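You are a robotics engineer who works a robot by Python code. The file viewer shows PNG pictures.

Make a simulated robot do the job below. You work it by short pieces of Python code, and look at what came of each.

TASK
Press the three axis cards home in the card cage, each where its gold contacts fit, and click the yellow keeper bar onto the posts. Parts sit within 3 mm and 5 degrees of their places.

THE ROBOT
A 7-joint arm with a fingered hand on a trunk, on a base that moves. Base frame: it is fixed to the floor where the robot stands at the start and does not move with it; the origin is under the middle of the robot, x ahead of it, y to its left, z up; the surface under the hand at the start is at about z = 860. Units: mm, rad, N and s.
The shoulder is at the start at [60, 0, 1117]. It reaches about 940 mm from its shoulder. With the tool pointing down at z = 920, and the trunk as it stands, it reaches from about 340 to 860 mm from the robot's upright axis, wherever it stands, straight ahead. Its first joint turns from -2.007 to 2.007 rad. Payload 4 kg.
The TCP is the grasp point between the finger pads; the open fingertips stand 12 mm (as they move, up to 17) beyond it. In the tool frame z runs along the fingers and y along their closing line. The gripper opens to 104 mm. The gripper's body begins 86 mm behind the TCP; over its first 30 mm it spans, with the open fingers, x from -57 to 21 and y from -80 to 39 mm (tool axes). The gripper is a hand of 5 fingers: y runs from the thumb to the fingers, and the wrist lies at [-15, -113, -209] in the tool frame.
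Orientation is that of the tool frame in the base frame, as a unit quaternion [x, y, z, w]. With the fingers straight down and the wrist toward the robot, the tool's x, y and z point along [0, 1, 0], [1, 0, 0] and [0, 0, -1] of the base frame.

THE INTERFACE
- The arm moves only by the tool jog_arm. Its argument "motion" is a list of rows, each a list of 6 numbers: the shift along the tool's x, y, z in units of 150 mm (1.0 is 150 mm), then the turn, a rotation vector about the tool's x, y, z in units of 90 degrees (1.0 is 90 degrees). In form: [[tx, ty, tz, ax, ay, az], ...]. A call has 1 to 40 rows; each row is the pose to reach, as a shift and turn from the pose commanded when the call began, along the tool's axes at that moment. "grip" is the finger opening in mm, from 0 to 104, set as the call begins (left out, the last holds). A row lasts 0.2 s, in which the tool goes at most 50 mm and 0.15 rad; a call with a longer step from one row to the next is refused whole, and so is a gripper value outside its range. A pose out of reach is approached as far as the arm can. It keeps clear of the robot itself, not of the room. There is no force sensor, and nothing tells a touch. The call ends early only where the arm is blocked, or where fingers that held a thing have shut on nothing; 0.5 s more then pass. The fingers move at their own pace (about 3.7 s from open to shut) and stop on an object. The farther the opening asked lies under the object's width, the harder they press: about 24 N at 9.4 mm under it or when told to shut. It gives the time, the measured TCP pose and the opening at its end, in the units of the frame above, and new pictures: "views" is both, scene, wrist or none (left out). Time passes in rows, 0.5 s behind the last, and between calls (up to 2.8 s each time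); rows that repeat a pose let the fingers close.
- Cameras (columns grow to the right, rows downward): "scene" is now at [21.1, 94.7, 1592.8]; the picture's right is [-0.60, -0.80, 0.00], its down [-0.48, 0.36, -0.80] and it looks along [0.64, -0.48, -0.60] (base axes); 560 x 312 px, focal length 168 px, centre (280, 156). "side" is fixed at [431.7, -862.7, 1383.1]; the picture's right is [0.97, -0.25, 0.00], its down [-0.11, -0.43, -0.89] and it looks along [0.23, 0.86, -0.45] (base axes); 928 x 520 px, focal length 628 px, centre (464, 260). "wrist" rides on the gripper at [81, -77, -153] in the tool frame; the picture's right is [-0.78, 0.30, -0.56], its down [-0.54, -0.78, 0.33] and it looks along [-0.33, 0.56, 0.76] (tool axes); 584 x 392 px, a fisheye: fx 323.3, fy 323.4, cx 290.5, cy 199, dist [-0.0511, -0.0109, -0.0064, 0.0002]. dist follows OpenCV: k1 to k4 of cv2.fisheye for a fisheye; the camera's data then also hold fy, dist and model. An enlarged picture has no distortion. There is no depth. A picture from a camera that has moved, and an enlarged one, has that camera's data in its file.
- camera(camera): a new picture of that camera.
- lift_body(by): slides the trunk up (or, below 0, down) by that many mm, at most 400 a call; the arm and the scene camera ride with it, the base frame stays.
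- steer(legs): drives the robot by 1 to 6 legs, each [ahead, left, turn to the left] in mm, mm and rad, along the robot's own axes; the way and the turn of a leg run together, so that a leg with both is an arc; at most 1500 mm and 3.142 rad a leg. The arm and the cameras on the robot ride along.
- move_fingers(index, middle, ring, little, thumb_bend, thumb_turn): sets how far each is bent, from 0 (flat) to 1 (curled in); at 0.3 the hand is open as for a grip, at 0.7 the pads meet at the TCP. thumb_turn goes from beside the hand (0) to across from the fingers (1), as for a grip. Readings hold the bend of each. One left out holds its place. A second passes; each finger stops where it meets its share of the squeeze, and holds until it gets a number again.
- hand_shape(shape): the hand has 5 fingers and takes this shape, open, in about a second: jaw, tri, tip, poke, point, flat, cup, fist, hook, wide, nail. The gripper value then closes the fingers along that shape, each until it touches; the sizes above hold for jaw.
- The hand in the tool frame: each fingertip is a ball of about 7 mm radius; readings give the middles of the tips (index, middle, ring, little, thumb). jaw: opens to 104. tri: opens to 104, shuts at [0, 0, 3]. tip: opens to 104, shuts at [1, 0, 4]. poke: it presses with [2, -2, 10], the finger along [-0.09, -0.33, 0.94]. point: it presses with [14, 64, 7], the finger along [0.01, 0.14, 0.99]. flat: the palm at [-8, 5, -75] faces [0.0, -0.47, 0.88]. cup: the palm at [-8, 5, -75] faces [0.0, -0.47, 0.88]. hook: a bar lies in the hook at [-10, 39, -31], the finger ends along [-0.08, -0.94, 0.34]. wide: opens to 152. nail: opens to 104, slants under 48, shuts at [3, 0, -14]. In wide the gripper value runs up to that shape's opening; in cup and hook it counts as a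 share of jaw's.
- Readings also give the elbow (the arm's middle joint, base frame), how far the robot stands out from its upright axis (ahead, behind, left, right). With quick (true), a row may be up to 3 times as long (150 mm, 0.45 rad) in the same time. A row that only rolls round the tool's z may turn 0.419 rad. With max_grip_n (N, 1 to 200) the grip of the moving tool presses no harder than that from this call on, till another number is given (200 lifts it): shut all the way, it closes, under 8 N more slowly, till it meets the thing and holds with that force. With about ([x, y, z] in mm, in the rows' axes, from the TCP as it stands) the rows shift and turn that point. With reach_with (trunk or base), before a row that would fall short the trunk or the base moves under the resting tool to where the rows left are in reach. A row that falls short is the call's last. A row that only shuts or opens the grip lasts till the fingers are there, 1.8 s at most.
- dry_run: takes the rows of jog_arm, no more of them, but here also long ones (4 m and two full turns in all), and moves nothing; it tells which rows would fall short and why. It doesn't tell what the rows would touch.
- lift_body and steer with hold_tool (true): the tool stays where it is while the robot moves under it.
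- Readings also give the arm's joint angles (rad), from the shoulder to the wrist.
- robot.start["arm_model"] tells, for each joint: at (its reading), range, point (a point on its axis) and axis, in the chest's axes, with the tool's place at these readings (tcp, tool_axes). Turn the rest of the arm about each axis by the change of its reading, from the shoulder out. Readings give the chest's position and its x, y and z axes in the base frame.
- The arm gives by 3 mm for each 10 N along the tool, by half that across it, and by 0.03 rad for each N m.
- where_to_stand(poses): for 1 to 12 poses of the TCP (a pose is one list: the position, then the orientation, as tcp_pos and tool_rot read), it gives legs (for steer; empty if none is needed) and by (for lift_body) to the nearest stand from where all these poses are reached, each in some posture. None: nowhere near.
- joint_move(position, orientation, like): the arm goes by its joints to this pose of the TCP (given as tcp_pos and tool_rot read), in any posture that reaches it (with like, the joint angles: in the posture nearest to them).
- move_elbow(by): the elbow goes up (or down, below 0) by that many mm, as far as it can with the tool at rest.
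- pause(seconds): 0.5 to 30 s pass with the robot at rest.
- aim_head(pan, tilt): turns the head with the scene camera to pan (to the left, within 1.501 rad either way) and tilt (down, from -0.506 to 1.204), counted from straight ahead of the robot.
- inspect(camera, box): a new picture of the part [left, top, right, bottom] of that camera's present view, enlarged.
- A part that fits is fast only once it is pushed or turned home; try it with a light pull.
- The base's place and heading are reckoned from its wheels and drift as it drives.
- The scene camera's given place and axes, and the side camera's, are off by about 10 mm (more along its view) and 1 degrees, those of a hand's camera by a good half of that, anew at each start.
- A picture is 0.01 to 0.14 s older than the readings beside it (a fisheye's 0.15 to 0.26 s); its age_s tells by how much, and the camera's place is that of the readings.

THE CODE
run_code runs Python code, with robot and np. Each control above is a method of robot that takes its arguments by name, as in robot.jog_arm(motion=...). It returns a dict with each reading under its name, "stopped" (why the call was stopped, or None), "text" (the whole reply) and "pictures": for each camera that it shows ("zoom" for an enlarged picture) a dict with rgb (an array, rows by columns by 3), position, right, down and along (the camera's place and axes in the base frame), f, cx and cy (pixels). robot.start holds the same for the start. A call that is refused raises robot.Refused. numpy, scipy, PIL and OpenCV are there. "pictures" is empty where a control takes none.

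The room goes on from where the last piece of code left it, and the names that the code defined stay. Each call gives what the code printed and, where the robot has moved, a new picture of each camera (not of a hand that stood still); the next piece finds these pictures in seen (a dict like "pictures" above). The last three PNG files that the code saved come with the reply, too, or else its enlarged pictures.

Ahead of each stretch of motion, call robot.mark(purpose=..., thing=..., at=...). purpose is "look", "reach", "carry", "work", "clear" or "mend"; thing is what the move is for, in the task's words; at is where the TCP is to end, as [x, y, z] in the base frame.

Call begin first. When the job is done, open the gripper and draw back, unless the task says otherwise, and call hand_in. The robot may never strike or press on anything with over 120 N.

Request:
begin()

```text
The code runs in /workdir/runs/start0.
t: 0.0
tcp_pos: [533.2, -9.5, 1225.7]
tool_rot: [0.707, 0.707, -0.001, -0.001]
grip_width: 103.8
shape: jaw
bend: [0.3, 0.3, 0.3, 0.3, 0.3, 0.97]
fingertips: [[6.5, 57.5, 2.7], [-10.0, 59.4, 4.3], [-27.8, 58.9, 0.1], [-43.7, 57.1, -18.9], [0.0, -58.9, 2.6]]
joint angles: [-0.087, 0.033, -0.159, 1.623, 0.065, 0.841, -0.098]
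elbow: [70.4, 0.7, 1467.8]
trunk travel left (down, up): [-697.0, 293.0]
robot x, y, heading: [1.4, -2.1, -0.0]
stands out: [610.0, 276.0, 276.0, 276.0]
chest position: [0.6, 1.1, 1115.5]
chest axes: [[1.0, 0.0, -0.0009], [0.0, 1.0, -0.0006], [0.0009, 0.0006, 1.0]]
head pan, tilt: [-0.637, 0.642]
at 0 s; pictures: scene, wrist, side
```

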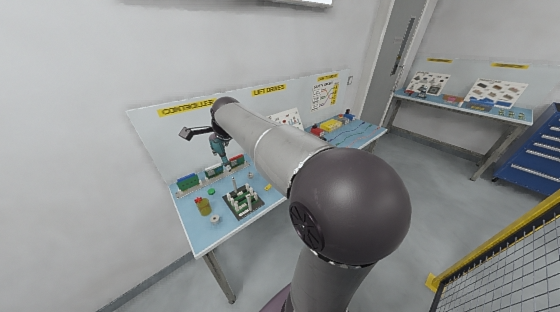

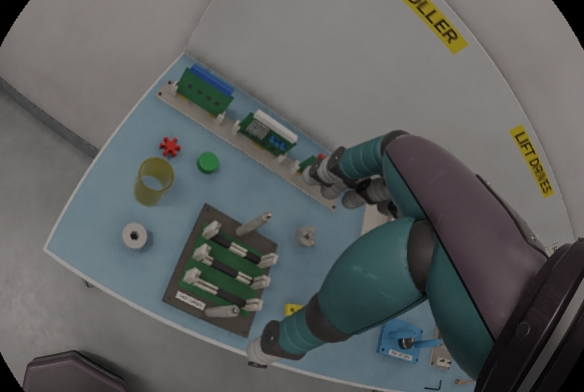

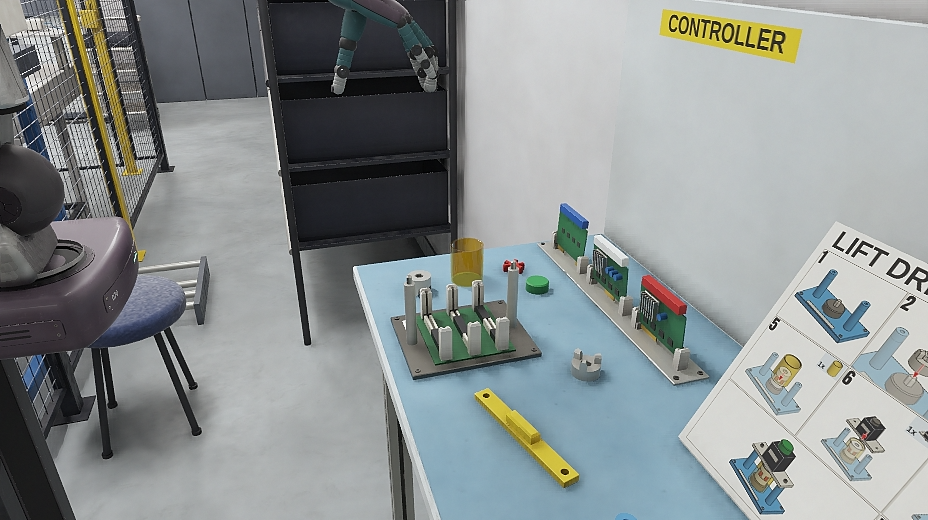

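```python
import numpy as np, cv2
from PIL import Image
print({k:v for k,v in robot.start.items() if k not in('pictures','text')})
for k,p in robot.start['pictures'].items():
    print(k,{a:b for a,b in p.items() if a!='rgb'})
Z={}
def insp(name,cam,box):
    r=robot.inspect(camera=cam,box=box)
    p=r['pictures']['zoom']; Z[name]=p
    Image.fromarray(p['rgb']).save(name+'.png')
    print(name,p['rgb'].shape,{a:b for a,b in p.items() if a!='rgb'})
    return p
insp('s_cage','side',[380,250,560,390])
insp('s_cards','side',[530,190,720,390])
insp('s_bar','side',[450,375,610,495])
```

```text
{'stopped': None, 't': 0.0, 'tcp_pos': [533.2, -9.5, 1225.7], 'tool_rot': [0.707, 0.707, -0.001, -0.001], 'grip_width': 103.8, 'shape': 'jaw', 'bend': [0.3, 0.3, 0.3, 0.3, 0.3, 0.97], 'fingertips': [[6.5, 57.5, 2.7], [-10.0, 59.4, 4.3], [-27.8, 58.9, 0.1], [-43.7, 57.1, -18.9], [0.0, -58.9, 2.6]], 'joint angles': [-0.087, 0.033, -0.159, 1.623, 0.065, 0.841, -0.098], 'elbow': [70.4, 0.7, 1467.8], 'trunk travel left (down, up)': [-697.0, 293.0], 'robot x, y, heading': [1.4, -2.1, -0.0], 'stands out': [610.0, 276.0, 276.0, 276.0], 'chest position': [0.6, 1.1, 1115.5], 'chest axes': [[1.0, 0.0, -0.0009], [0.0, 1.0, -0.0006], [0.0009, 0.0006, 1.0]], 'head pan, tilt': [-0.637, 0.642], 'arm_model': {'at': [-0.08657, 0.03368, -0.15952, 1.62368, 0.06458, 0.84107, -0.09791], 'range': [[-1.95477, 1.95477], [-0.31416, 2.70526], [-2.56563, 2.56563], [0.03491, 2.6529], [-2.86234, 2.86234], [-2.00713, 2.00713], [-3.00197, 3.00197]], 'point': [[59.1, -0.6, -99.8], [59.0, -0.6, 0.2], [62.4, -0.4, 105.1], [70.4, 0.2, 350.0], [181.7, -8.0, 340.4], [418.2, -25.3, 320.2], [460.4, -25.3, 264.3]], 'axis': [[0.0009, 0.0006, -1.0], [-0.0865, 0.9962, 0.0005], [0.0326, 0.0023, 0.9995], [0.0727, 0.9973, -0.0047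], [0.9937, -0.0728, -0.0851], [0.078, 0.9952, 0.0595], [0.6025, 0.0005, -0.7981]], 'slides': [False, False, False, False, False, False, False], 'tcp': [531.9, -10.2, 111.1], 'tool_axes': [[0.0, 1.0, 0.0006], [1.0, 0.0, 0.0009], [0.0009, 0.0006, -1.0]]}}
scene {'position': array([  21.1,   94.7, 1592.8]), 'right': array([-0.5951, -0.8036,  0.001 ]), 'down': array([-0.4819,  0.3559, -0.8007]), 'along': array([ 0.6431, -0.477 , -0.5991]), 'f': 167.7, 'cx': 280.0, 'cy': 156.0, 'age_s': 0.024}
wrist {'position': array([ 457. ,   73.3, 1379.9]), 'right': array([ 0.2966, -0.7758,  0.5569]), 'down': array([-0.7765, -0.5354, -0.3323]), 'along': array([ 0.556 , -0.3339, -0.7612]), 'f': 323.3, 'cx': 290.5, 'cy': 199.0, 'fy': 323.4, 'dist': array([-0.0511, -0.0109, -0.0064,  0.0002]), 'model': 'fisheye', 'age_s': 0.19}
side {'position': array([ 431.7, -862.7, 1383.1]), 'right': array([ 0.967 , -0.2547,  0.    ]), 'down': array([-0.1145, -0.4347, -0.8932]), 'along': array([ 0.2275,  0.8638, -0.4496]), 'f': 628.1, 'cx': 464.0, 'cy': 260.0, 'age_s': 0.048}
s_cage (520, 928, 3) {'position': array([ 431.7, -862.7, 1383.1]), 'right': array([ 0.967 , -0.2547,  0.    ]), 'down': array([-0.1145, -0.4347, -0.8932]), 'along': array([ 0.2275,  0.8638, -0.4496]), 'f': 2333.1, 'cx': 441.7, 'cy': 37.1, 'age_s': 0.048}
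s_cards (520, 928, 3) {'position': array([ 431.7, -862.7, 1383.1]), 'right': array([ 0.967 , -0.2547,  0.    ]), 'down': array([-0.1145, -0.4347, -0.8932]), 'along': array([ 0.2275,  0.8638, -0.4496]), 'f': 1633.2, 'cx': 45.4, 'cy': 182.0, 'age_s': 0.048}
s_bar (520, 928, 3) {'position': array([ 431.7, -862.7, 1383.1]), 'right': array([ 0.967 , -0.2547,  0.    ]), 'down': array([-0.1145, -0.4347, -0.8932]), 'along': array([ 0.2275,  0.8638, -0.4496]), 'f': 2722.0, 'cx': 178.0, 'cy': -498.3, 'age_s': 0.048}
at 0 s; pictures: s_cage.png, s_cards.png, s_bar.png
```

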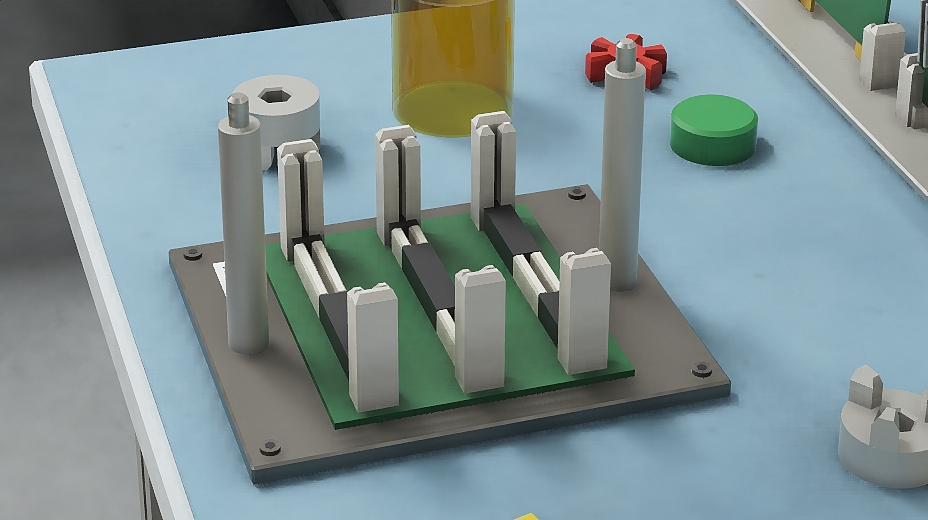

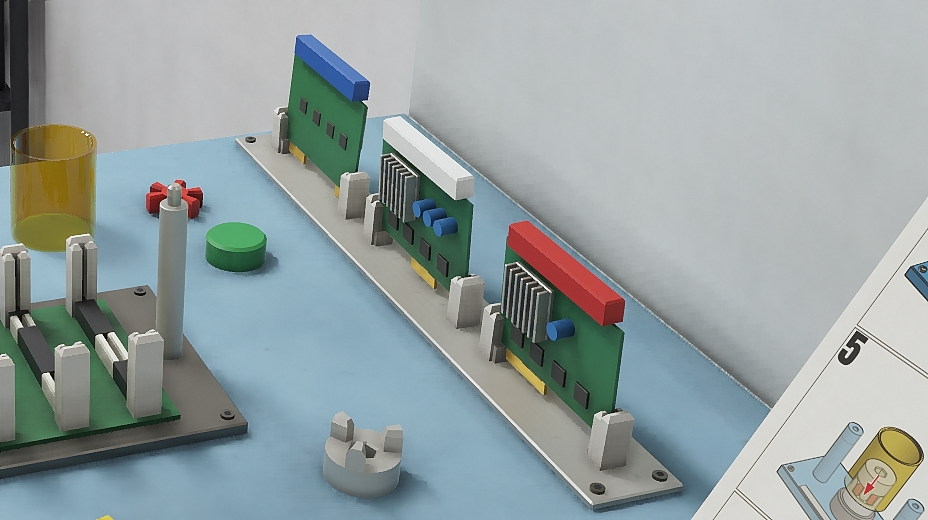

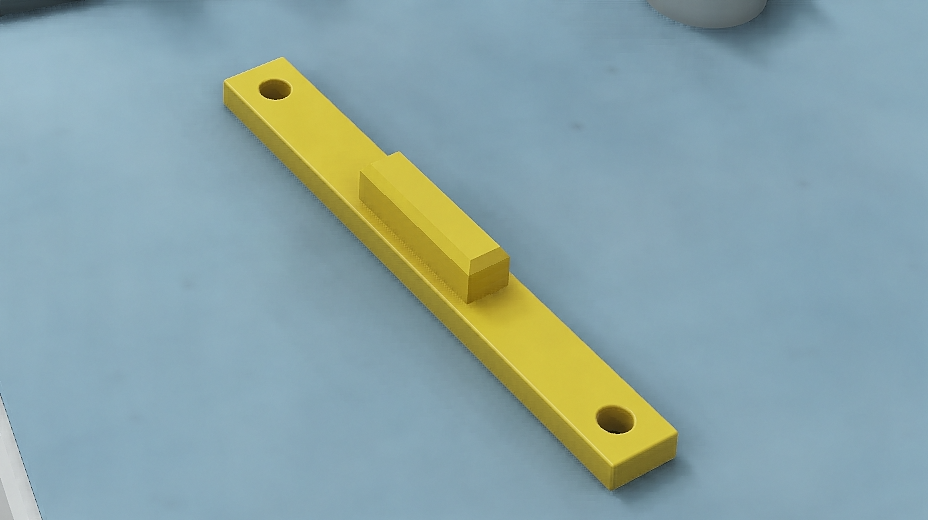

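```python
insp('w_cage','wrist',[155,195,295,345])
insp('w_cards','wrist',[150,50,350,215])
insp('sc_all','scene',[165,140,295,230])
```

```text
w_cage (584, 584, 3) {'position': array([ 457. ,   73.3, 1379.9]), 'right': array([ 0.2966, -0.7758,  0.5569]), 'down': array([-0.7765, -0.5354, -0.3323]), 'along': array([ 0.556 , -0.3339, -0.7612]), 'f': 1066.2, 'cx': 548.1, 'cy': 14.1, 'age_s': 0.19}
w_cards (584, 584, 3) {'position': array([ 457. ,   73.3, 1379.9]), 'right': array([ 0.2966, -0.7758,  0.5569]), 'down': array([-0.7765, -0.5354, -0.3323]), 'along': array([ 0.556 , -0.3339, -0.7612]), 'f': 805.9, 'cx': 419.2, 'cy': 492.6, 'age_s': 0.19}
sc_all (312, 560, 3) {'position': array([  21.1,   94.7, 1592.8]), 'right': array([-0.5951, -0.8036,  0.001 ]), 'down': array([-0.4819,  0.3559, -0.8007]), 'along': array([ 0.6431, -0.477 , -0.5991]), 'f': 581.4, 'cx': 453.3, 'cy': 55.5, 'age_s': 0.024}
at 0 s; pictures: w_cage.png, w_cards.png, sc_all.png
```

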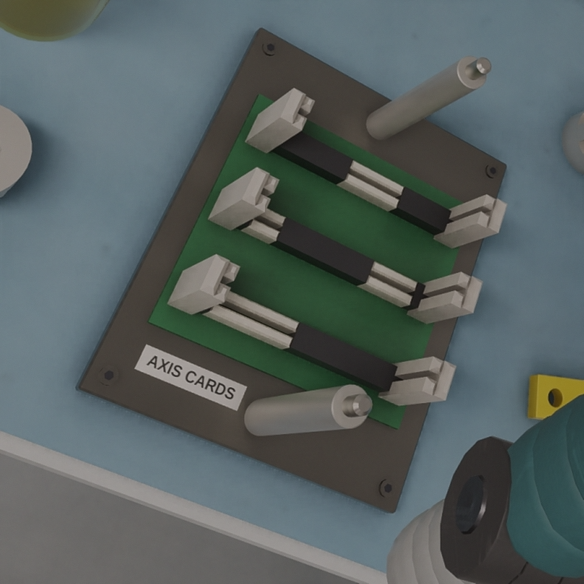

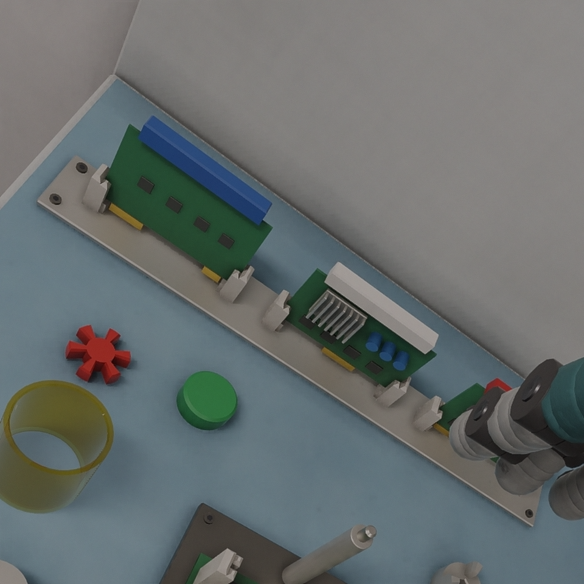

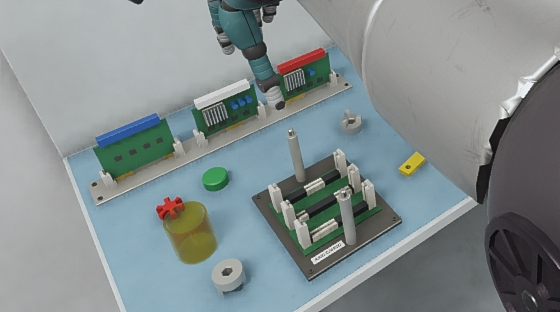

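```python
insp('s_blue','side',[530,195,620,285])
insp('s_white','side',[570,228,660,320])
insp('s_red','side',[615,268,715,388])
```

```text
s_blue (520, 928, 3) {'position': array([ 431.7, -862.7, 1383.1]), 'right': array([ 0.967 , -0.2547,  0.    ]), 'down': array([-0.1145, -0.4347, -0.8932]), 'along': array([ 0.2275,  0.8638, -0.4496]), 'f': 3629.3, 'cx': -177.3, 'cy': 375.6, 'age_s': 0.048}
s_white (520, 928, 3) {'position': array([ 431.7, -862.7, 1383.1]), 'right': array([ 0.967 , -0.2547,  0.    ]), 'down': array([-0.1145, -0.4347, -0.8932]), 'along': array([ 0.2275,  0.8638, -0.4496]), 'f': 3550.4, 'cx': -389.5, 'cy': 180.9, 'age_s': 0.048}
s_red (520, 928, 3) {'position': array([ 431.7, -862.7, 1383.1]), 'right': array([ 0.967 , -0.2547,  0.    ]), 'down': array([-0.1145, -0.4347, -0.8932]), 'along': array([ 0.2275,  0.8638, -0.4496]), 'f': 2722.0, 'cx': -407.0, 'cy': -34.7, 'age_s': 0.048}
at 0 s; pictures: s_blue.png, s_white.png, s_red.png
```

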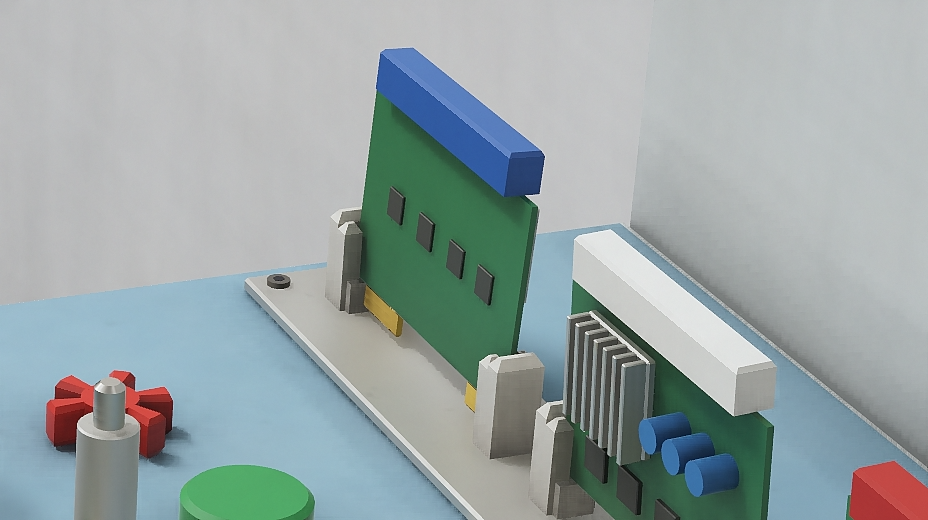

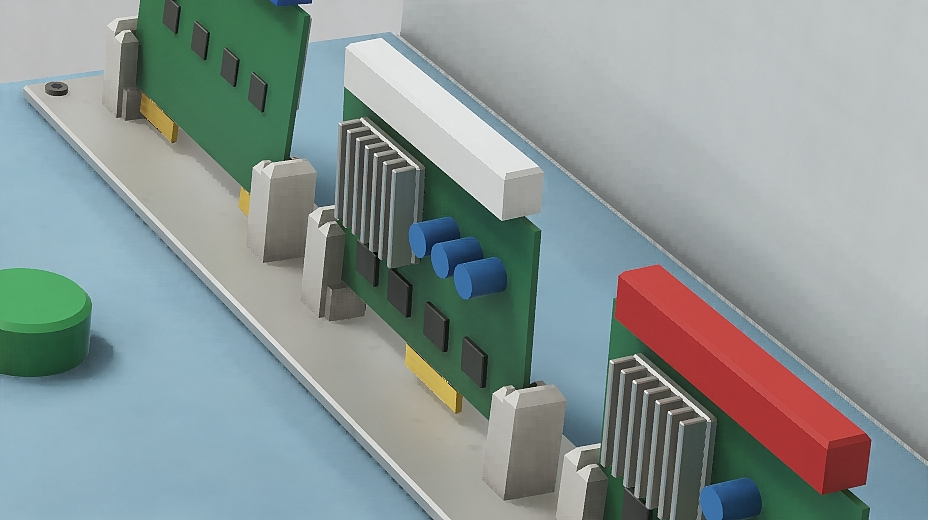

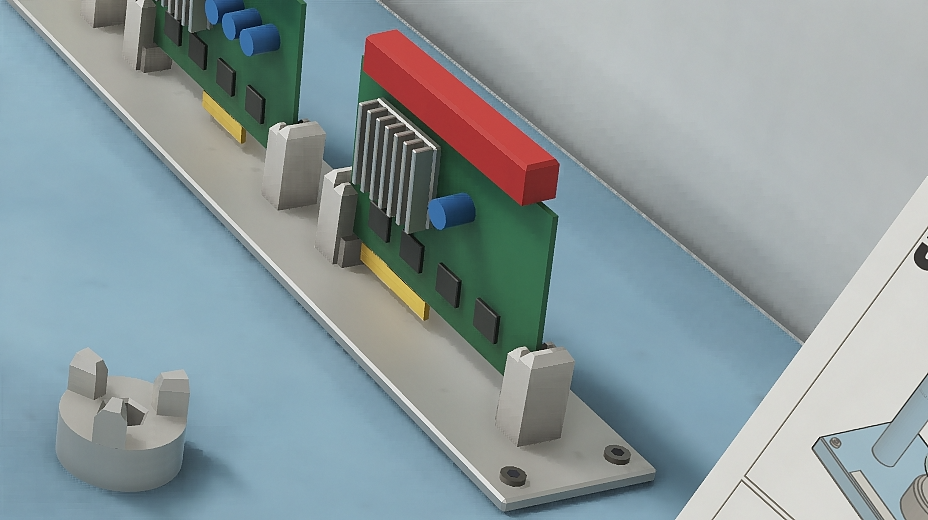

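```python
insp('w_blue','wrist',[155,55,240,130])
insp('w_white','wrist',[228,100,303,175])
insp('w_cage2','wrist',[178,212,283,322])
```

```text
w_blue (584, 584, 3) {'position': array([ 457. ,   73.3, 1379.9]), 'right': array([ 0.2966, -0.7758,  0.5569]), 'down': array([-0.7765, -0.5354, -0.3323]), 'along': array([ 0.556 , -0.3339, -0.7612]), 'f': 1747.6, 'cx': 864.1, 'cy': 942.5, 'age_s': 0.19}
w_white (584, 584, 3) {'position': array([ 457. ,   73.3, 1379.9]), 'right': array([ 0.2966, -0.7758,  0.5569]), 'down': array([-0.7765, -0.5354, -0.3323]), 'along': array([ 0.556 , -0.3339, -0.7612]), 'f': 2178.6, 'cx': 469.9, 'cy': 724.5, 'age_s': 0.19}
w_cage2 (584, 584, 3) {'position': array([ 457. ,   73.3, 1379.9]), 'right': array([ 0.2966, -0.7758,  0.5569]), 'down': array([-0.7765, -0.5354, -0.3323]), 'along': array([ 0.556 , -0.3339, -0.7612]), 'f': 1514.7, 'cx': 604.4, 'cy': -61.1, 'age_s': 0.19}
at 0 s; pictures: w_blue.png, w_white.png, w_cage2.png
```

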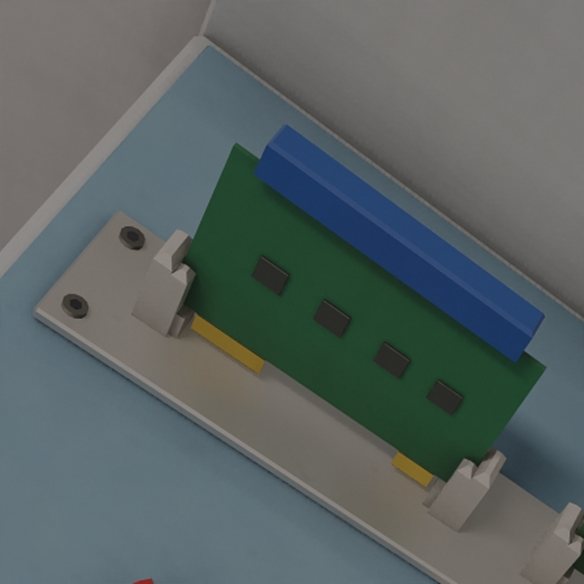

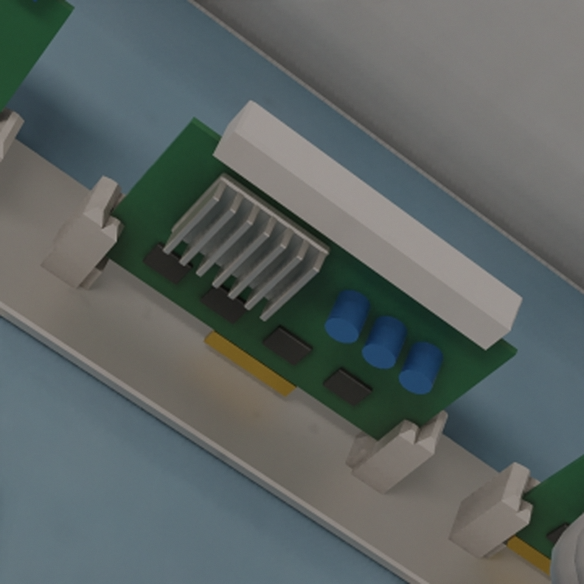

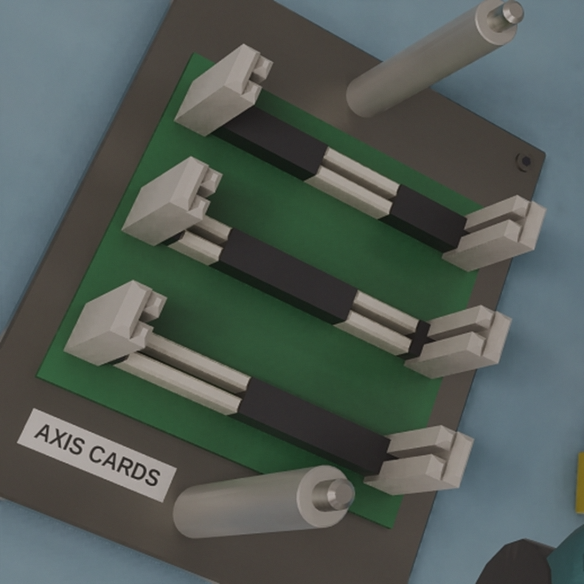

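```python
insp('sc_cage','scene',[205,170,290,222])
insp('sc_cards','scene',[168,148,256,200])
insp('s_cage2','side',[388,280,548,382])
```

```text
sc_cage (312, 560, 3) {'position': array([  21.1,   94.7, 1592.8]), 'right': array([-0.5951, -0.8036,  0.001 ]), 'down': array([-0.4819,  0.3559, -0.8007]), 'along': array([ 0.6431, -0.477 , -0.5991]), 'f': 1006.3, 'cx': 475.0, 'cy': -84.0, 'age_s': 0.024}
sc_cards (312, 560, 3) {'position': array([  21.1,   94.7, 1592.8]), 'right': array([-0.5951, -0.8036,  0.001 ]), 'down': array([-0.4819,  0.3559, -0.8007]), 'along': array([ 0.6431, -0.477 , -0.5991]), 'f': 1006.3, 'cx': 688.0, 'cy': 48.0, 'age_s': 0.024}
s_cage2 (520, 928, 3) {'position': array([ 431.7, -862.7, 1383.1]), 'right': array([ 0.967 , -0.2547,  0.    ]), 'down': array([-0.1145, -0.4347, -0.8932]), 'along': array([ 0.2275,  0.8638, -0.4496]), 'f': 3202.3, 'cx': 443.6, 'cy': -102.0, 'age_s': 0.048}
at 0 s; pictures: sc_cage.png, sc_cards.png, s_cage2.png
```

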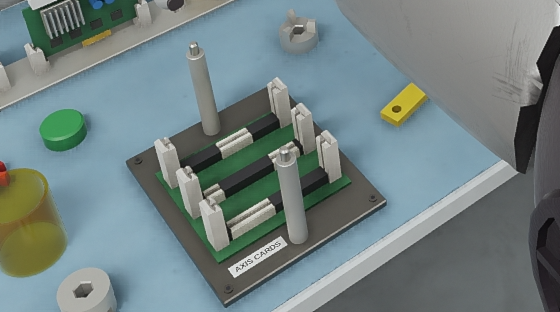

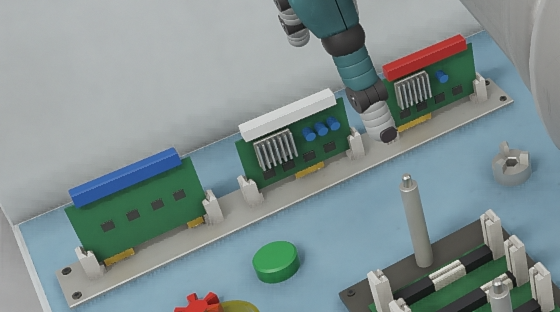

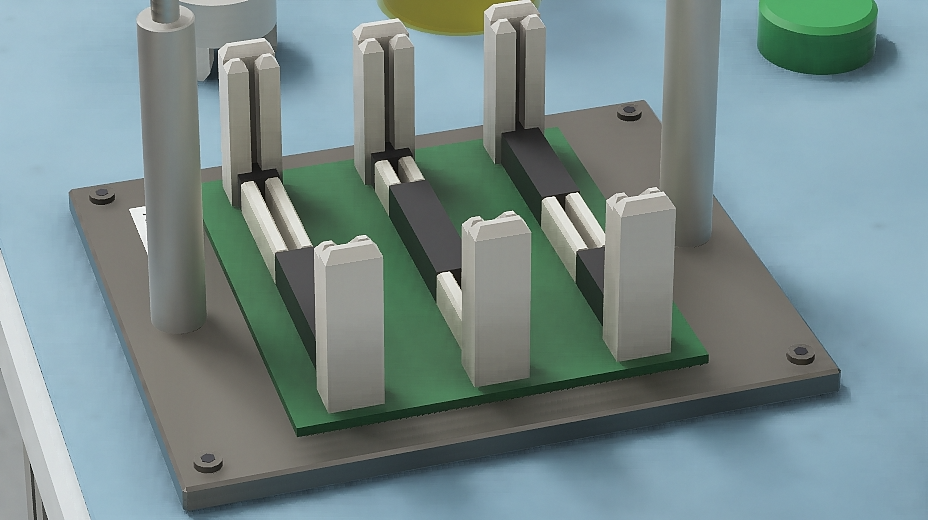

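```python
from scipy.spatial.transform import Rotation as Rot
from scipy.optimize import least_squares
def crops(items,fn,half=20,sc=6,cols=6,gain=None):
    tiles=[]
    for it in items:
        name,(u,v)=it[0],it[1]
        im=Z[name]['rgb']
        M=np.array([[sc,0,(half-u)*sc+ (sc*0.5-0.5)],[0,sc,(half-v)*sc+(sc*0.5-0.5)]],float)
        t=cv2.warpAffine(im,M,(2*half*sc,2*half*sc),flags=cv2.INTER_CUBIC).astype(float)
        lo,hi=np.percentile(t,0.5),np.percentile(t,99.5)
        t=np.clip((t-lo)/(hi-lo+1e-6)*255,0,255).astype(np.uint8).copy()
        c=half*sc
        for k in range(-half,half+1,5):
            cv2.line(t,(c+k*sc,0),(c+k*sc,5),(255,0,0),1);cv2.line(t,(0,c+k*sc),(5,c+k*sc),(255,0,0),1)
        cv2.drawMarker(t,(c,c),(255,0,255),cv2.MARKER_CROSS,14,1)
        cv2.putText(t,f"{name} {it[2] if len(it)>2 else ''} {u:.1f},{v:.1f}",(6,2*c-5),cv2.FONT_HERSHEY_SIMPLEX,0.4,(255,255,0),1)
        tiles.append(t)
    while len(tiles)%cols: tiles.append(np.zeros_like(tiles[0]))
    Image.fromarray(np.vstack([np.hstack(tiles[i:i+cols]) for i in range(0,len(tiles),cols)])).save(fn)
OBS=[]
def add(img,**k):
    for n,uv in k.items():
        OBS[:]=[o for o in OBS if not(o[0]==img and o[2]==n)]
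        OBS.append((img,uv,n))
add('s_cage2',A=(102,194),B=(629,111),C=(800,351),D=(208,460))
add('w_cage',A=(108,375),B=(270,48),C=(491,171),D=(387,488),Pn=(361,405),Pf=(484,66),H1=(555,397))
add('sc_cage',A=(229,289),B=(138,160),D=(373,198),Pn=(284,150),Pf=(194,45),H1=(397,109))
add('s_cage',Pn=(238,96),Pf=(626,42))
add('s_blue',R1=(278,280))
add('s_red',R3=(513,474),R4=(617,452))
add('w_blue',R1=(75,305),R2=(132,237))
add('w_cards',R3=(529,513))
add('sc_cards',R1=(76,295),R2=(66,271),R3=(502,98),R4=(489,82))
add('s_bar',H1=(275,89))
crops(OBS[:16],'c1.png',cols=4);crops(OBS[16:],'c2.png',cols=4)
```

```text
at 0 s; pictures: c1.png, c2.png
```

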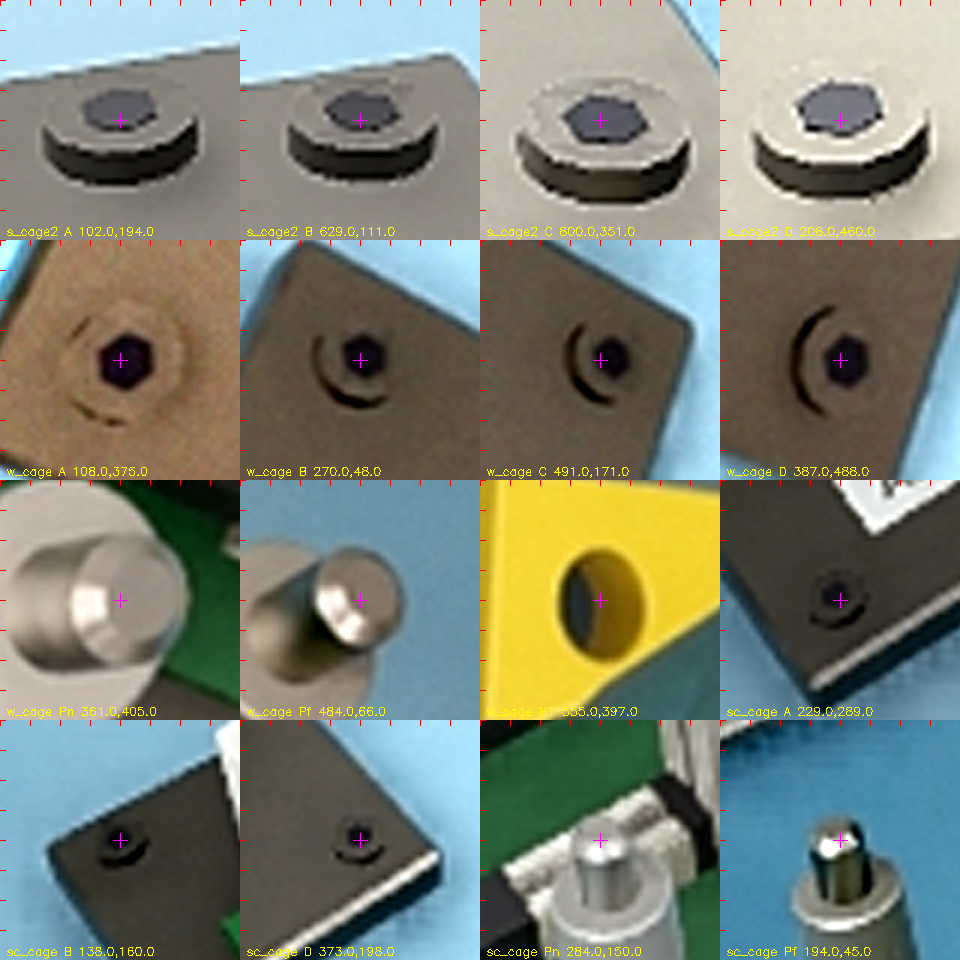

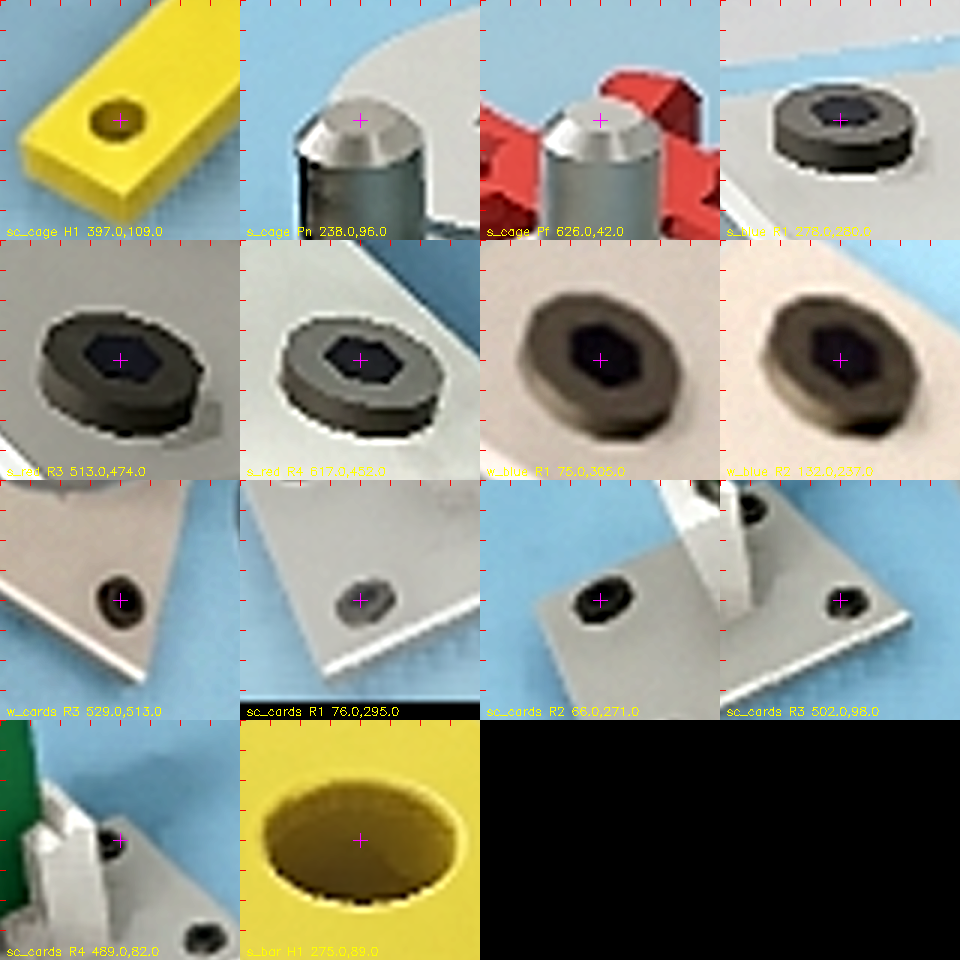

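```python
add('s_cage2',A=(101.8,192.3),B=(629.3,109.5),C=(800.8,350.6),D=(208,458))
add('w_cage',A=(108.8,375),B=(270.6,47.5),C=(492.4,170.6),D=(388,488),Pn=(364,404.6),Pf=(485.5,64.6),H1=(555.2,397.7))
add('sc_cage',A=(228.7,288.3),B=(138.2,159.5),D=(372.8,197.3),Pn=(284,148.5),Pf=(193.2,43.5),H1=(396.5,109))
add('s_cage',Pn=(238,95.2),Pf=(625.8,41.2))
add('s_blue',R1=(278.5,278.3))
add('s_red',R3=(513,473.4),R4=(617.2,451.8))
add('w_blue',R1=(75.7,304.4),R2=(132.8,236))
add('w_cards',R3=(529.4,512.8))
add('sc_cards',R1=(76.8,294.8),R2=(66.5,270.3),R3=(503,98))
add('s_bar',H1=(275,89.2))
insp('s_hand','side',[315,10,465,110])
insp('w_thumb','wrist',[235,310,315,390])
insp('w_fing','wrist',[295,135,395,225])
```

```text
s_hand (520, 928, 3) {'position': array([ 431.7, -862.7, 1383.1]), 'right': array([ 0.967 , -0.2547,  0.    ]), 'down': array([-0.1145, -0.4347, -0.8932]), 'along': array([ 0.2275,  0.8638, -0.4496]), 'f': 3266.3, 'cx': 848.8, 'cy': 1300.0, 'age_s': 0.048}
w_thumb (584, 584, 3) {'position': array([ 457. ,   73.3, 1379.9]), 'right': array([ 0.2966, -0.7758,  0.5569]), 'down': array([-0.7765, -0.5354, -0.3323]), 'along': array([ 0.556 , -0.3339, -0.7612]), 'f': 1724.5, 'cx': 390.8, 'cy': -621.2, 'age_s': 0.19}
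w_fing (584, 584, 3) {'position': array([ 457. ,   73.3, 1379.9]), 'right': array([ 0.2966, -0.7758,  0.5569]), 'down': array([-0.7765, -0.5354, -0.3323]), 'along': array([ 0.556 , -0.3339, -0.7612]), 'f': 1776.0, 'cx': -24.8, 'cy': 403.3, 'age_s': 0.19}
at 0 s; pictures: s_hand.png, w_thumb.png, w_fing.png
```

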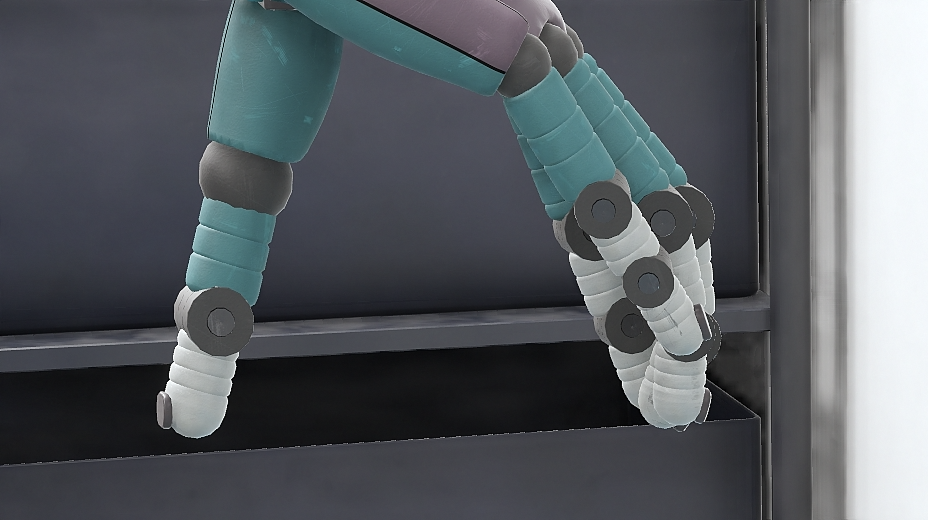

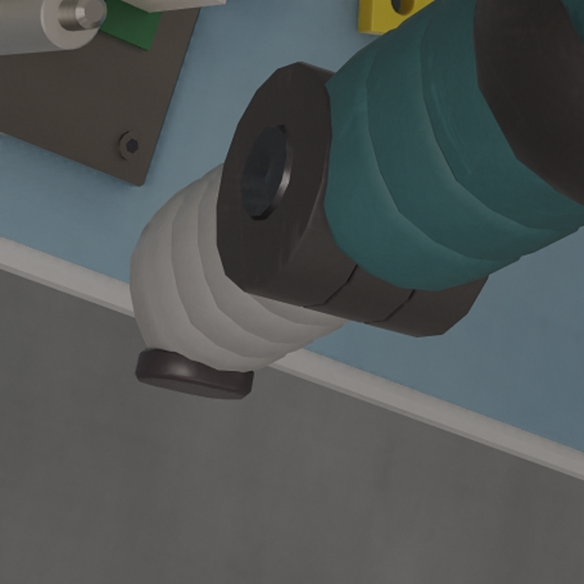

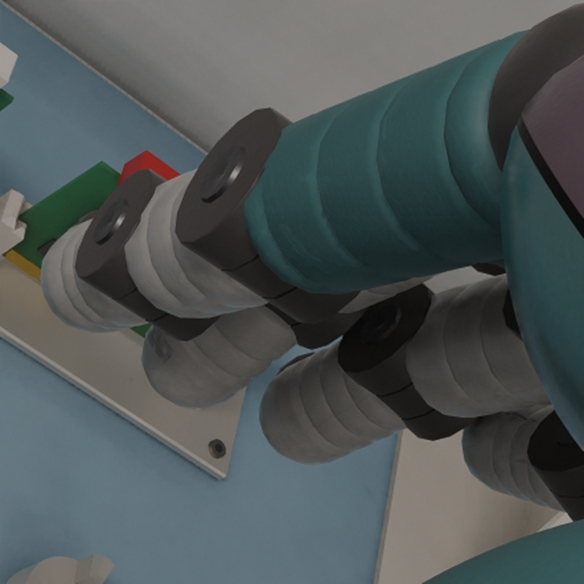

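```python
def camof(n): return {'s':'side','sc':'scene','w':'wrist'}[n.split('_')[0]]
CAL={'side':np.zeros(6),'scene':np.zeros(6),'wrist':np.zeros(6)}
def campose(name,cal=None):
    p=Z[name]; c=(cal or CAL)[camof(name)]
    if '_R' not in p:
        R=np.array([p['right'],p['down'],p['along']]).T
        U,_,Vt=np.linalg.svd(R); p['_R']=U@Vt
    R=p['_R']
    return R@Rot.from_rotvec(c[3:]).as_matrix(), np.array(p['position'])+R@c[:3]
def proj(name,X,cal=None):
    R,t=campose(name,cal); p=Z[name]
    Y=(np.asarray(X,float)-t)@R
    return np.stack([p['f']*Y[...,0]/Y[...,2]+p['cx']-.5,p['f']*Y[...,1]/Y[...,2]+p['cy']-.5],-1)
def ray(name,uv):
    R,t=campose(name); p=Z[name]
    d=R@np.array([(uv[0]+.5-p['cx'])/p['f'],(uv[1]+.5-p['cy'])/p['f'],1]); return t,d/np.linalg.norm(d)
def onz(name,uv,z):
    t,d=ray(name,uv); return t+d*(z-t[2])/d[2]
def onplane(name,uv,p0,n):
    t,d=ray(name,uv); return t+d*((np.array(p0)-t)@n)/(d@n)
def tri(obs):
    A=np.zeros((3,3));b=np.zeros(3);rs=[]
    for n,uv in obs:
        t,d=ray(n,uv);M=np.eye(3)-np.outer(d,d);A+=M;b+=M@t;rs.append((M,t))
    X=np.linalg.solve(A,b)
    return X,[round(float(np.linalg.norm(M@(X-t))),2) for M,t in rs]
def tips(r):
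    return np.array(r['tcp_pos'])+Rot.from_quat(r['tool_rot']).apply(np.array(r['fingertips']))
T0=tips(robot.start)
KNOWN=[('s_hand',(196,410),T0[4],1.0),('s_hand',(684,333),T0[3],1.0),('s_hand',(678,402),T0[2],1.0),
 ('w_thumb',(215,278),T0[4],1.2),('w_fing',(98,275),T0[0],.8),('w_fing',(196,354),T0[1],.8),('w_fing',(315,409),T0[2],.8),('sc_cards',(381,128),T0[4],2)]
for n,uv,X,s in KNOWN: print(n,uv,proj(n,X).round(1))
PT={}
LEVEL=[['A','B','C','D'],['R1','R2','R3'],['Pn','Pf']]
def BA(verbose=True,extra=None):
    names=sorted({o[2] for o in OBS if sum(q[2]==o[2] for q in OBS)>1})
    x0=np.concatenate([CAL['side'],CAL['scene'],CAL['wrist']]+[tri([(o[0],o[1]) for o in OBS if o[2]==n])[0] for n in names])
    def unp(x): return {'side':x[:6],'scene':x[6:12],'wrist':x[12:18]},{n:x[18+3*i:21+3*i] for i,n in enumerate(names)}
    def mmres(n,uv,X,cal):
        R,t=campose(n,cal); return (proj(n,X,cal)-uv)*((X-t)@R[:,2])/Z[n]['f']
    def res(x):
        cal,P=unp(x); r=[]
        for n,uv,k in OBS:
            if k in P: r+=list(mmres(n,uv,P[k],cal)/(0.6 if camof(n)=='scene' else 0.35))
        for n,uv,X,s in KNOWN: r+=list(mmres(n,uv,X,cal)/s)
        for c,st,sr in(('side',8,.012),('scene',8,.012),('wrist',4,.007)):
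            r+=list(cal[c][:3]/np.array([st,st,st*1.6]))+list(cal[c][3:]/sr)
        for L in LEVEL:
            zs=np.array([P[k][2] for k in L if k in P]); r+=list((zs-zs.mean())/0.15)
        r.append(((P['A']-P['C'])@(P['A']-P['C']))**.5/0.2-((P['B']-P['D'])@(P['B']-P['D']))**.5/0.2)
        r+=list((P['A']+P['C']-P['B']-P['D'])/0.2)
        r+=list(((P['Pn']+P['Pf'])/2-(P['A']+P['B']+P['C']+P['D'])/4)[:2]/0.2)
        if extra: r+=list(extra(cal,P))
        return np.array(r)
    s=least_squares(res,x0,x_scale=np.array(([1]*3+[.002]*3)*3+[1]*(len(x0)-18)),loss='soft_l1',f_scale=2)
    cal,P=unp(s.x); CAL.update(cal); PT.update(P)
    cov=np.linalg.inv(s.jac.T@s.jac); sd=np.sqrt(np.diag(cov))
    if verbose:
        print('cost',s.cost,len(s.fun))
        for c in cal: print(c,cal[c][:3].round(1),np.degrees(cal[c][3:]).round(2))
        for i,n in enumerate(names): print(n,P[n].round(1),sd[18+3*i:21+3*i].round(1),[round(float(np.linalg.norm(mmres(a,uv,P[k],cal))),2) for a,uv,k in OBS if k==n])
        print([(n,mmres(n,uv,X,cal).round(1).tolist()) for n,uv,X,s in KNOWN])
BA()
```

```text
s_hand (196, 410) [145.5 369.6]
s_hand (684, 333) [632.3 291.2]
s_hand (678, 402) [628.8 358.4]
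w_thumb (215, 278) [193.4 292.4]
w_fing (98, 275) [ 66.8 315.6]
w_fing (196, 354) [161.1 380.4]
w_fing (315, 409) [282.9 446.4]
sc_cards (381, 128) [354.2 119.8]
cost 8.625210756090112 109
side [-4.4 -5.6  1.9] [ 0.34 -0.53 -0.18]
scene [-14.    4.4  -3.4] [ 0.89 -0.04  0.23]
wrist [-2.7  4.5  4.5] [ 0.08 -0.17 -0.21]
A [532.6 -17.4 869.8] [0.7 0.9 2.4] [0.1, 0.13, 0.32]
B [704.2  -9.  869.8] [1.3 1.1 2.4] [0.07, 0.08, 0.38]
C [ 711.1 -150.6  869.8] [1.4 1.4 2.4] [0.08, 0.18]
D [ 539.5 -159.   869.8] [0.9 1.3 2.4] [0.04, 0.13, 0.1]
H1 [ 615.9 -233.7  868.5] [1.2 1.7 2.5] [0.02, 0.29, 0.08]
Pf [699.5 -80.3 978.6] [1.2 1.2 1.7] [0.03, 0.14, 0.04]
Pn [544.1 -87.7 978.6] [0.7 1.  1.7] [0.11, 0.06, 0.13]
R1 [854.5 193.7 866.7] [2.6 2.2 2.6] [0.04, 0.06, 0.17]
R2 [892.6 195.6 866.7] [2.9 2.3 2.6] [0.04, 0.11]
R3 [ 876.5 -257.6  866.7] [2.4 2.4 2.6] [0.18, 0.08, 0.29]
R4 [ 912.4 -258.   868.3] [2.7 2.5 2.6] [0.63, 0.2]
[('s_hand', [0.1, 0.0]), ('s_hand', [-0.2, -0.1]), ('s_hand', [0.3, -0.7]), ('w_thumb', [0.4, -0.6]), ('w_fing', [-0.2, 0.6]), ('w_fing', [-0.5, -0.8]), ('w_fing', [0.1, 0.9]), ('sc_cards', [0.5, 0.2])]
at 0 s; pictures: none, as the robot has not moved
```

```python
def frame():
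    global C0,EX,EY,YAW,RC
    C0=(PT['A']+PT['B']+PT['C']+PT['D'])/4; 
    e=(PT['B']-PT['A']+PT['C']-PT['D']); f=(PT['A']-PT['D']+PT['B']-PT['C'])
    YAW=(np.arctan2(e[1],e[0])+np.arctan2(-f[0],f[1]))/2
    RC=Rot.from_euler('z',YAW).as_matrix(); EX,EY=RC[:,0],RC[:,1]; C0=C0*[1,1,0]
    print('C0',C0.round(2),'yaw',np.degrees(YAW).round(2))
frame()
L=lambda X:(np.asarray(X)-C0)@RC
W=lambda x:np.asarray(x,float)@RC.T+C0
def T(lbl,*obs):
    X,e=tri(obs); print(lbl,L(X).round(1),e); return X
for k in PT: print(k,L(PT[k]).round(1))
T('blue board TR',('w_blue',(543,369)),('s_blue',(531,208)))
T('blue handle R front bottom',('w_blue',(516,362)),('s_blue',(504,197)))
T('blue handle L front bottom',('w_blue',(255,174)),('s_blue',(376,88)))
T('blue handle L back top',('w_blue',(287,125)),('s_blue',(414,48)))
T('blue handle R back top',('w_blue',(543,316)),('s_blue',(541,151)))
T('white board TR',('w_white',(514,353)),('s_white',(534,231)))
T('white handle R front bottom',('w_white',(486,348)),('s_white',(502,221)))
T('white handle L front bottom',('w_white',(214,154)),('s_white',(344,86)))
T('white handle L back top',('w_white',(251,100)),('s_white',(381,38)))
T('white handle R back top',('w_white',(521,299)),('s_white',(539,166)))
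T('red handle L back top',('w_fing',(145,151)),('s_white',(660,264)))
T('red handle L front bottom',('w_fing',(118,183)),('s_white',(616,318)))
T('red handle R back top',('sc_cards',(464,35)),('s_white',(868,432)))
T('guide near R bottom outer-near corner',('w_cage2',(392,495)),('s_cage2',(329,413)))
T('guide mid R bottom outer-near corner',('w_cage2',(432,379)),('s_cage2',(476,387)))
T('guide far R bottom outer-near corner',('w_cage2',(468,271)),('s_cage2',(618,362)))
T('pcb near R',('w_cage2',(391,527)),('s_cage2',(296,428)))
T('pcb far L',('w_cage2',(193,54)),('s_cage2',(558,128)))
```

```text
C0 [621.84 -84.01   0.  ] yaw 2.8
A [-85.9  70.9 869.8]
B [ 85.9  70.8 869.8]
C [ 85.9 -70.9 869.8]
D [-85.9 -70.9 869.8]
H1 [ -13.3 -149.2  868.5]
Pf [ 7.780e+01 -1.000e-01  9.786e+02]
Pn [-7.780e+01  1.000e-01  9.786e+02]
R1 [246.  266.  866.7]
R2 [284.2 266.  866.7]
R3 [ 245.9 -185.8  866.7]
R4 [ 281.7 -188.   868.3]
blue board TR [267.8 135.7 945.1] [0.35, 0.35]
blue handle R front bottom [262.7 144.  945.8] [0.2, 0.2]
blue handle L front bottom [262.5 235.6 946.2] [0.11, 0.11]
blue handle L back top [274.6 235.  958.8] [0.05, 0.05]
blue handle R back top [273.9 144.6 958.9] [0.25, 0.25]
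white board TR [260.7 -14.4 945.3] [0.16, 0.16]
white handle R front bottom [255.9  -5.9 945.1] [0.33, 0.33]
white handle L front bottom [255.7  85.9 945.2] [0.3, 0.3]
white handle L back top [266.2  85.9 959.2] [0.06, 0.06]
white handle R back top [265.5  -5.1 959.7] [0.18, 0.18]
red handle L back top [266.6 -63.8 958.6] [0.43, 0.43]
red handle L front bottom [257.  -63.5 945.3] [1.13, 1.13]
red handle R back top [ 263.  -157.8  960.5] [1.58, 1.58]
guide near R bottom outer-near corner [-49.8 -61.9 870.8] [0.02, 0.02]
guide mid R bottom outer-near corner [ -7.8 -62.1 870.8] [0.15, 0.15]
guide far R bottom outer-near corner [ 34.3 -62.  870.6] [0.06, 0.06]
pcb near R [-59.8 -65.4 870.5] [0.3, 0.3]
pcb far L [ 59.8  65.9 870.1] [0.33, 0.33]
at 0 s; pictures: none, as the robot has not moved
```

```python
def rect(name,o,a,b,ur,vr,sc=6,grid=10):
    us=np.arange(ur[0],ur[1],np.sign(ur[1]-ur[0])/sc); vs=np.arange(vr[0],vr[1],np.sign(vr[1]-vr[0])/sc)
    U,V=np.meshgrid(us,vs)
    X=W(np.array(o,float)+U[...,None]*np.array(a,float)+V[...,None]*np.array(b,float))
    m=proj(name,X).astype(np.float32)
    im=cv2.remap(Z[name]['rgb'],m[...,0],m[...,1],cv2.INTER_CUBIC).astype(float)
    im=np.clip(im*255/np.percentile(im,99.8),0,255).astype(np.uint8).copy()
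    for u in range(int(np.ceil(min(ur)/grid)*grid),int(max(ur))+1,grid):
        x=int(round(abs(u-ur[0])*sc)); cv2.putText(im,str(u),(x-8,10),0,0.35,(255,0,255),1)
        for v in range(int(np.ceil(min(vr)/grid)*grid),int(max(vr))+1,grid):
            y=int(round(abs(v-vr[0])*sc)); cv2.drawMarker(im,(x,y),(255,0,255),cv2.MARKER_CROSS,5,1); cv2.putText(im,str(v),(0,y+3),0,0.35,(255,0,255),1)
    return im
def save(fn,ims,ax=0):
    if ax==0:
        w=max(i.shape[1] for i in ims); ims=[np.pad(i,((0,4),(0,w-i.shape[1]),(0,0))) for i in ims]; Image.fromarray(np.vstack(ims)).save(fn)
    else:
        h=max(i.shape[0] for i in ims); ims=[np.pad(i,((0,h-i.shape[0]),(0,4),(0,0))) for i in ims]; Image.fromarray(np.hstack(ims)).save(fn)
T('far socket L near top',('w_cage2',(314,177)),('s_cage2',(542,200)))
T('near socket R far top',('w_cage2',(251,378)),('s_cage2',(313,247)))
T('near socket R near top',('w_cage2',(241,401)),('s_cage2',(277,253)))
save('r1.png',[rect('w_blue',[263.6,190,0],[0,1,0],[0,0,1],(70,-70),(885,855)),rect('w_white',[264,40,0],[0,1,0],[0,0,1],(70,-70),(885,855)),
 rect('s_red',[264,-110,0],[0,1,0],[0,0,1],(70,-70),(885,855)),rect('sc_cards',[264,-110,0],[0,1,0],[0,0,1],(70,-70),(885,855))])
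save('r2.png',[rect('w_cage2',[0,0,881],[0,1,0],[1,0,0],(70,-70),(60,-60))])
save('r3.png',[rect('s_cage2',[0,-62,0],[1,0,0],[0,0,1],(-70,70),(935,860)),rect('s_cage2',[0,51,0],[1,0,0],[0,0,1],(-70,70),(935,860))])
```

```text
far socket L near top [ 35.8  10.6 880.5] [0.28, 0.28]
near socket R far top [-36.4   4.5 881.4] [0.03, 0.03]
near socket R near top [-45.7   4.9 881.3] [1.42, 1.42]
at 0 s; pictures: r1.png, r2.png, r3.png
```

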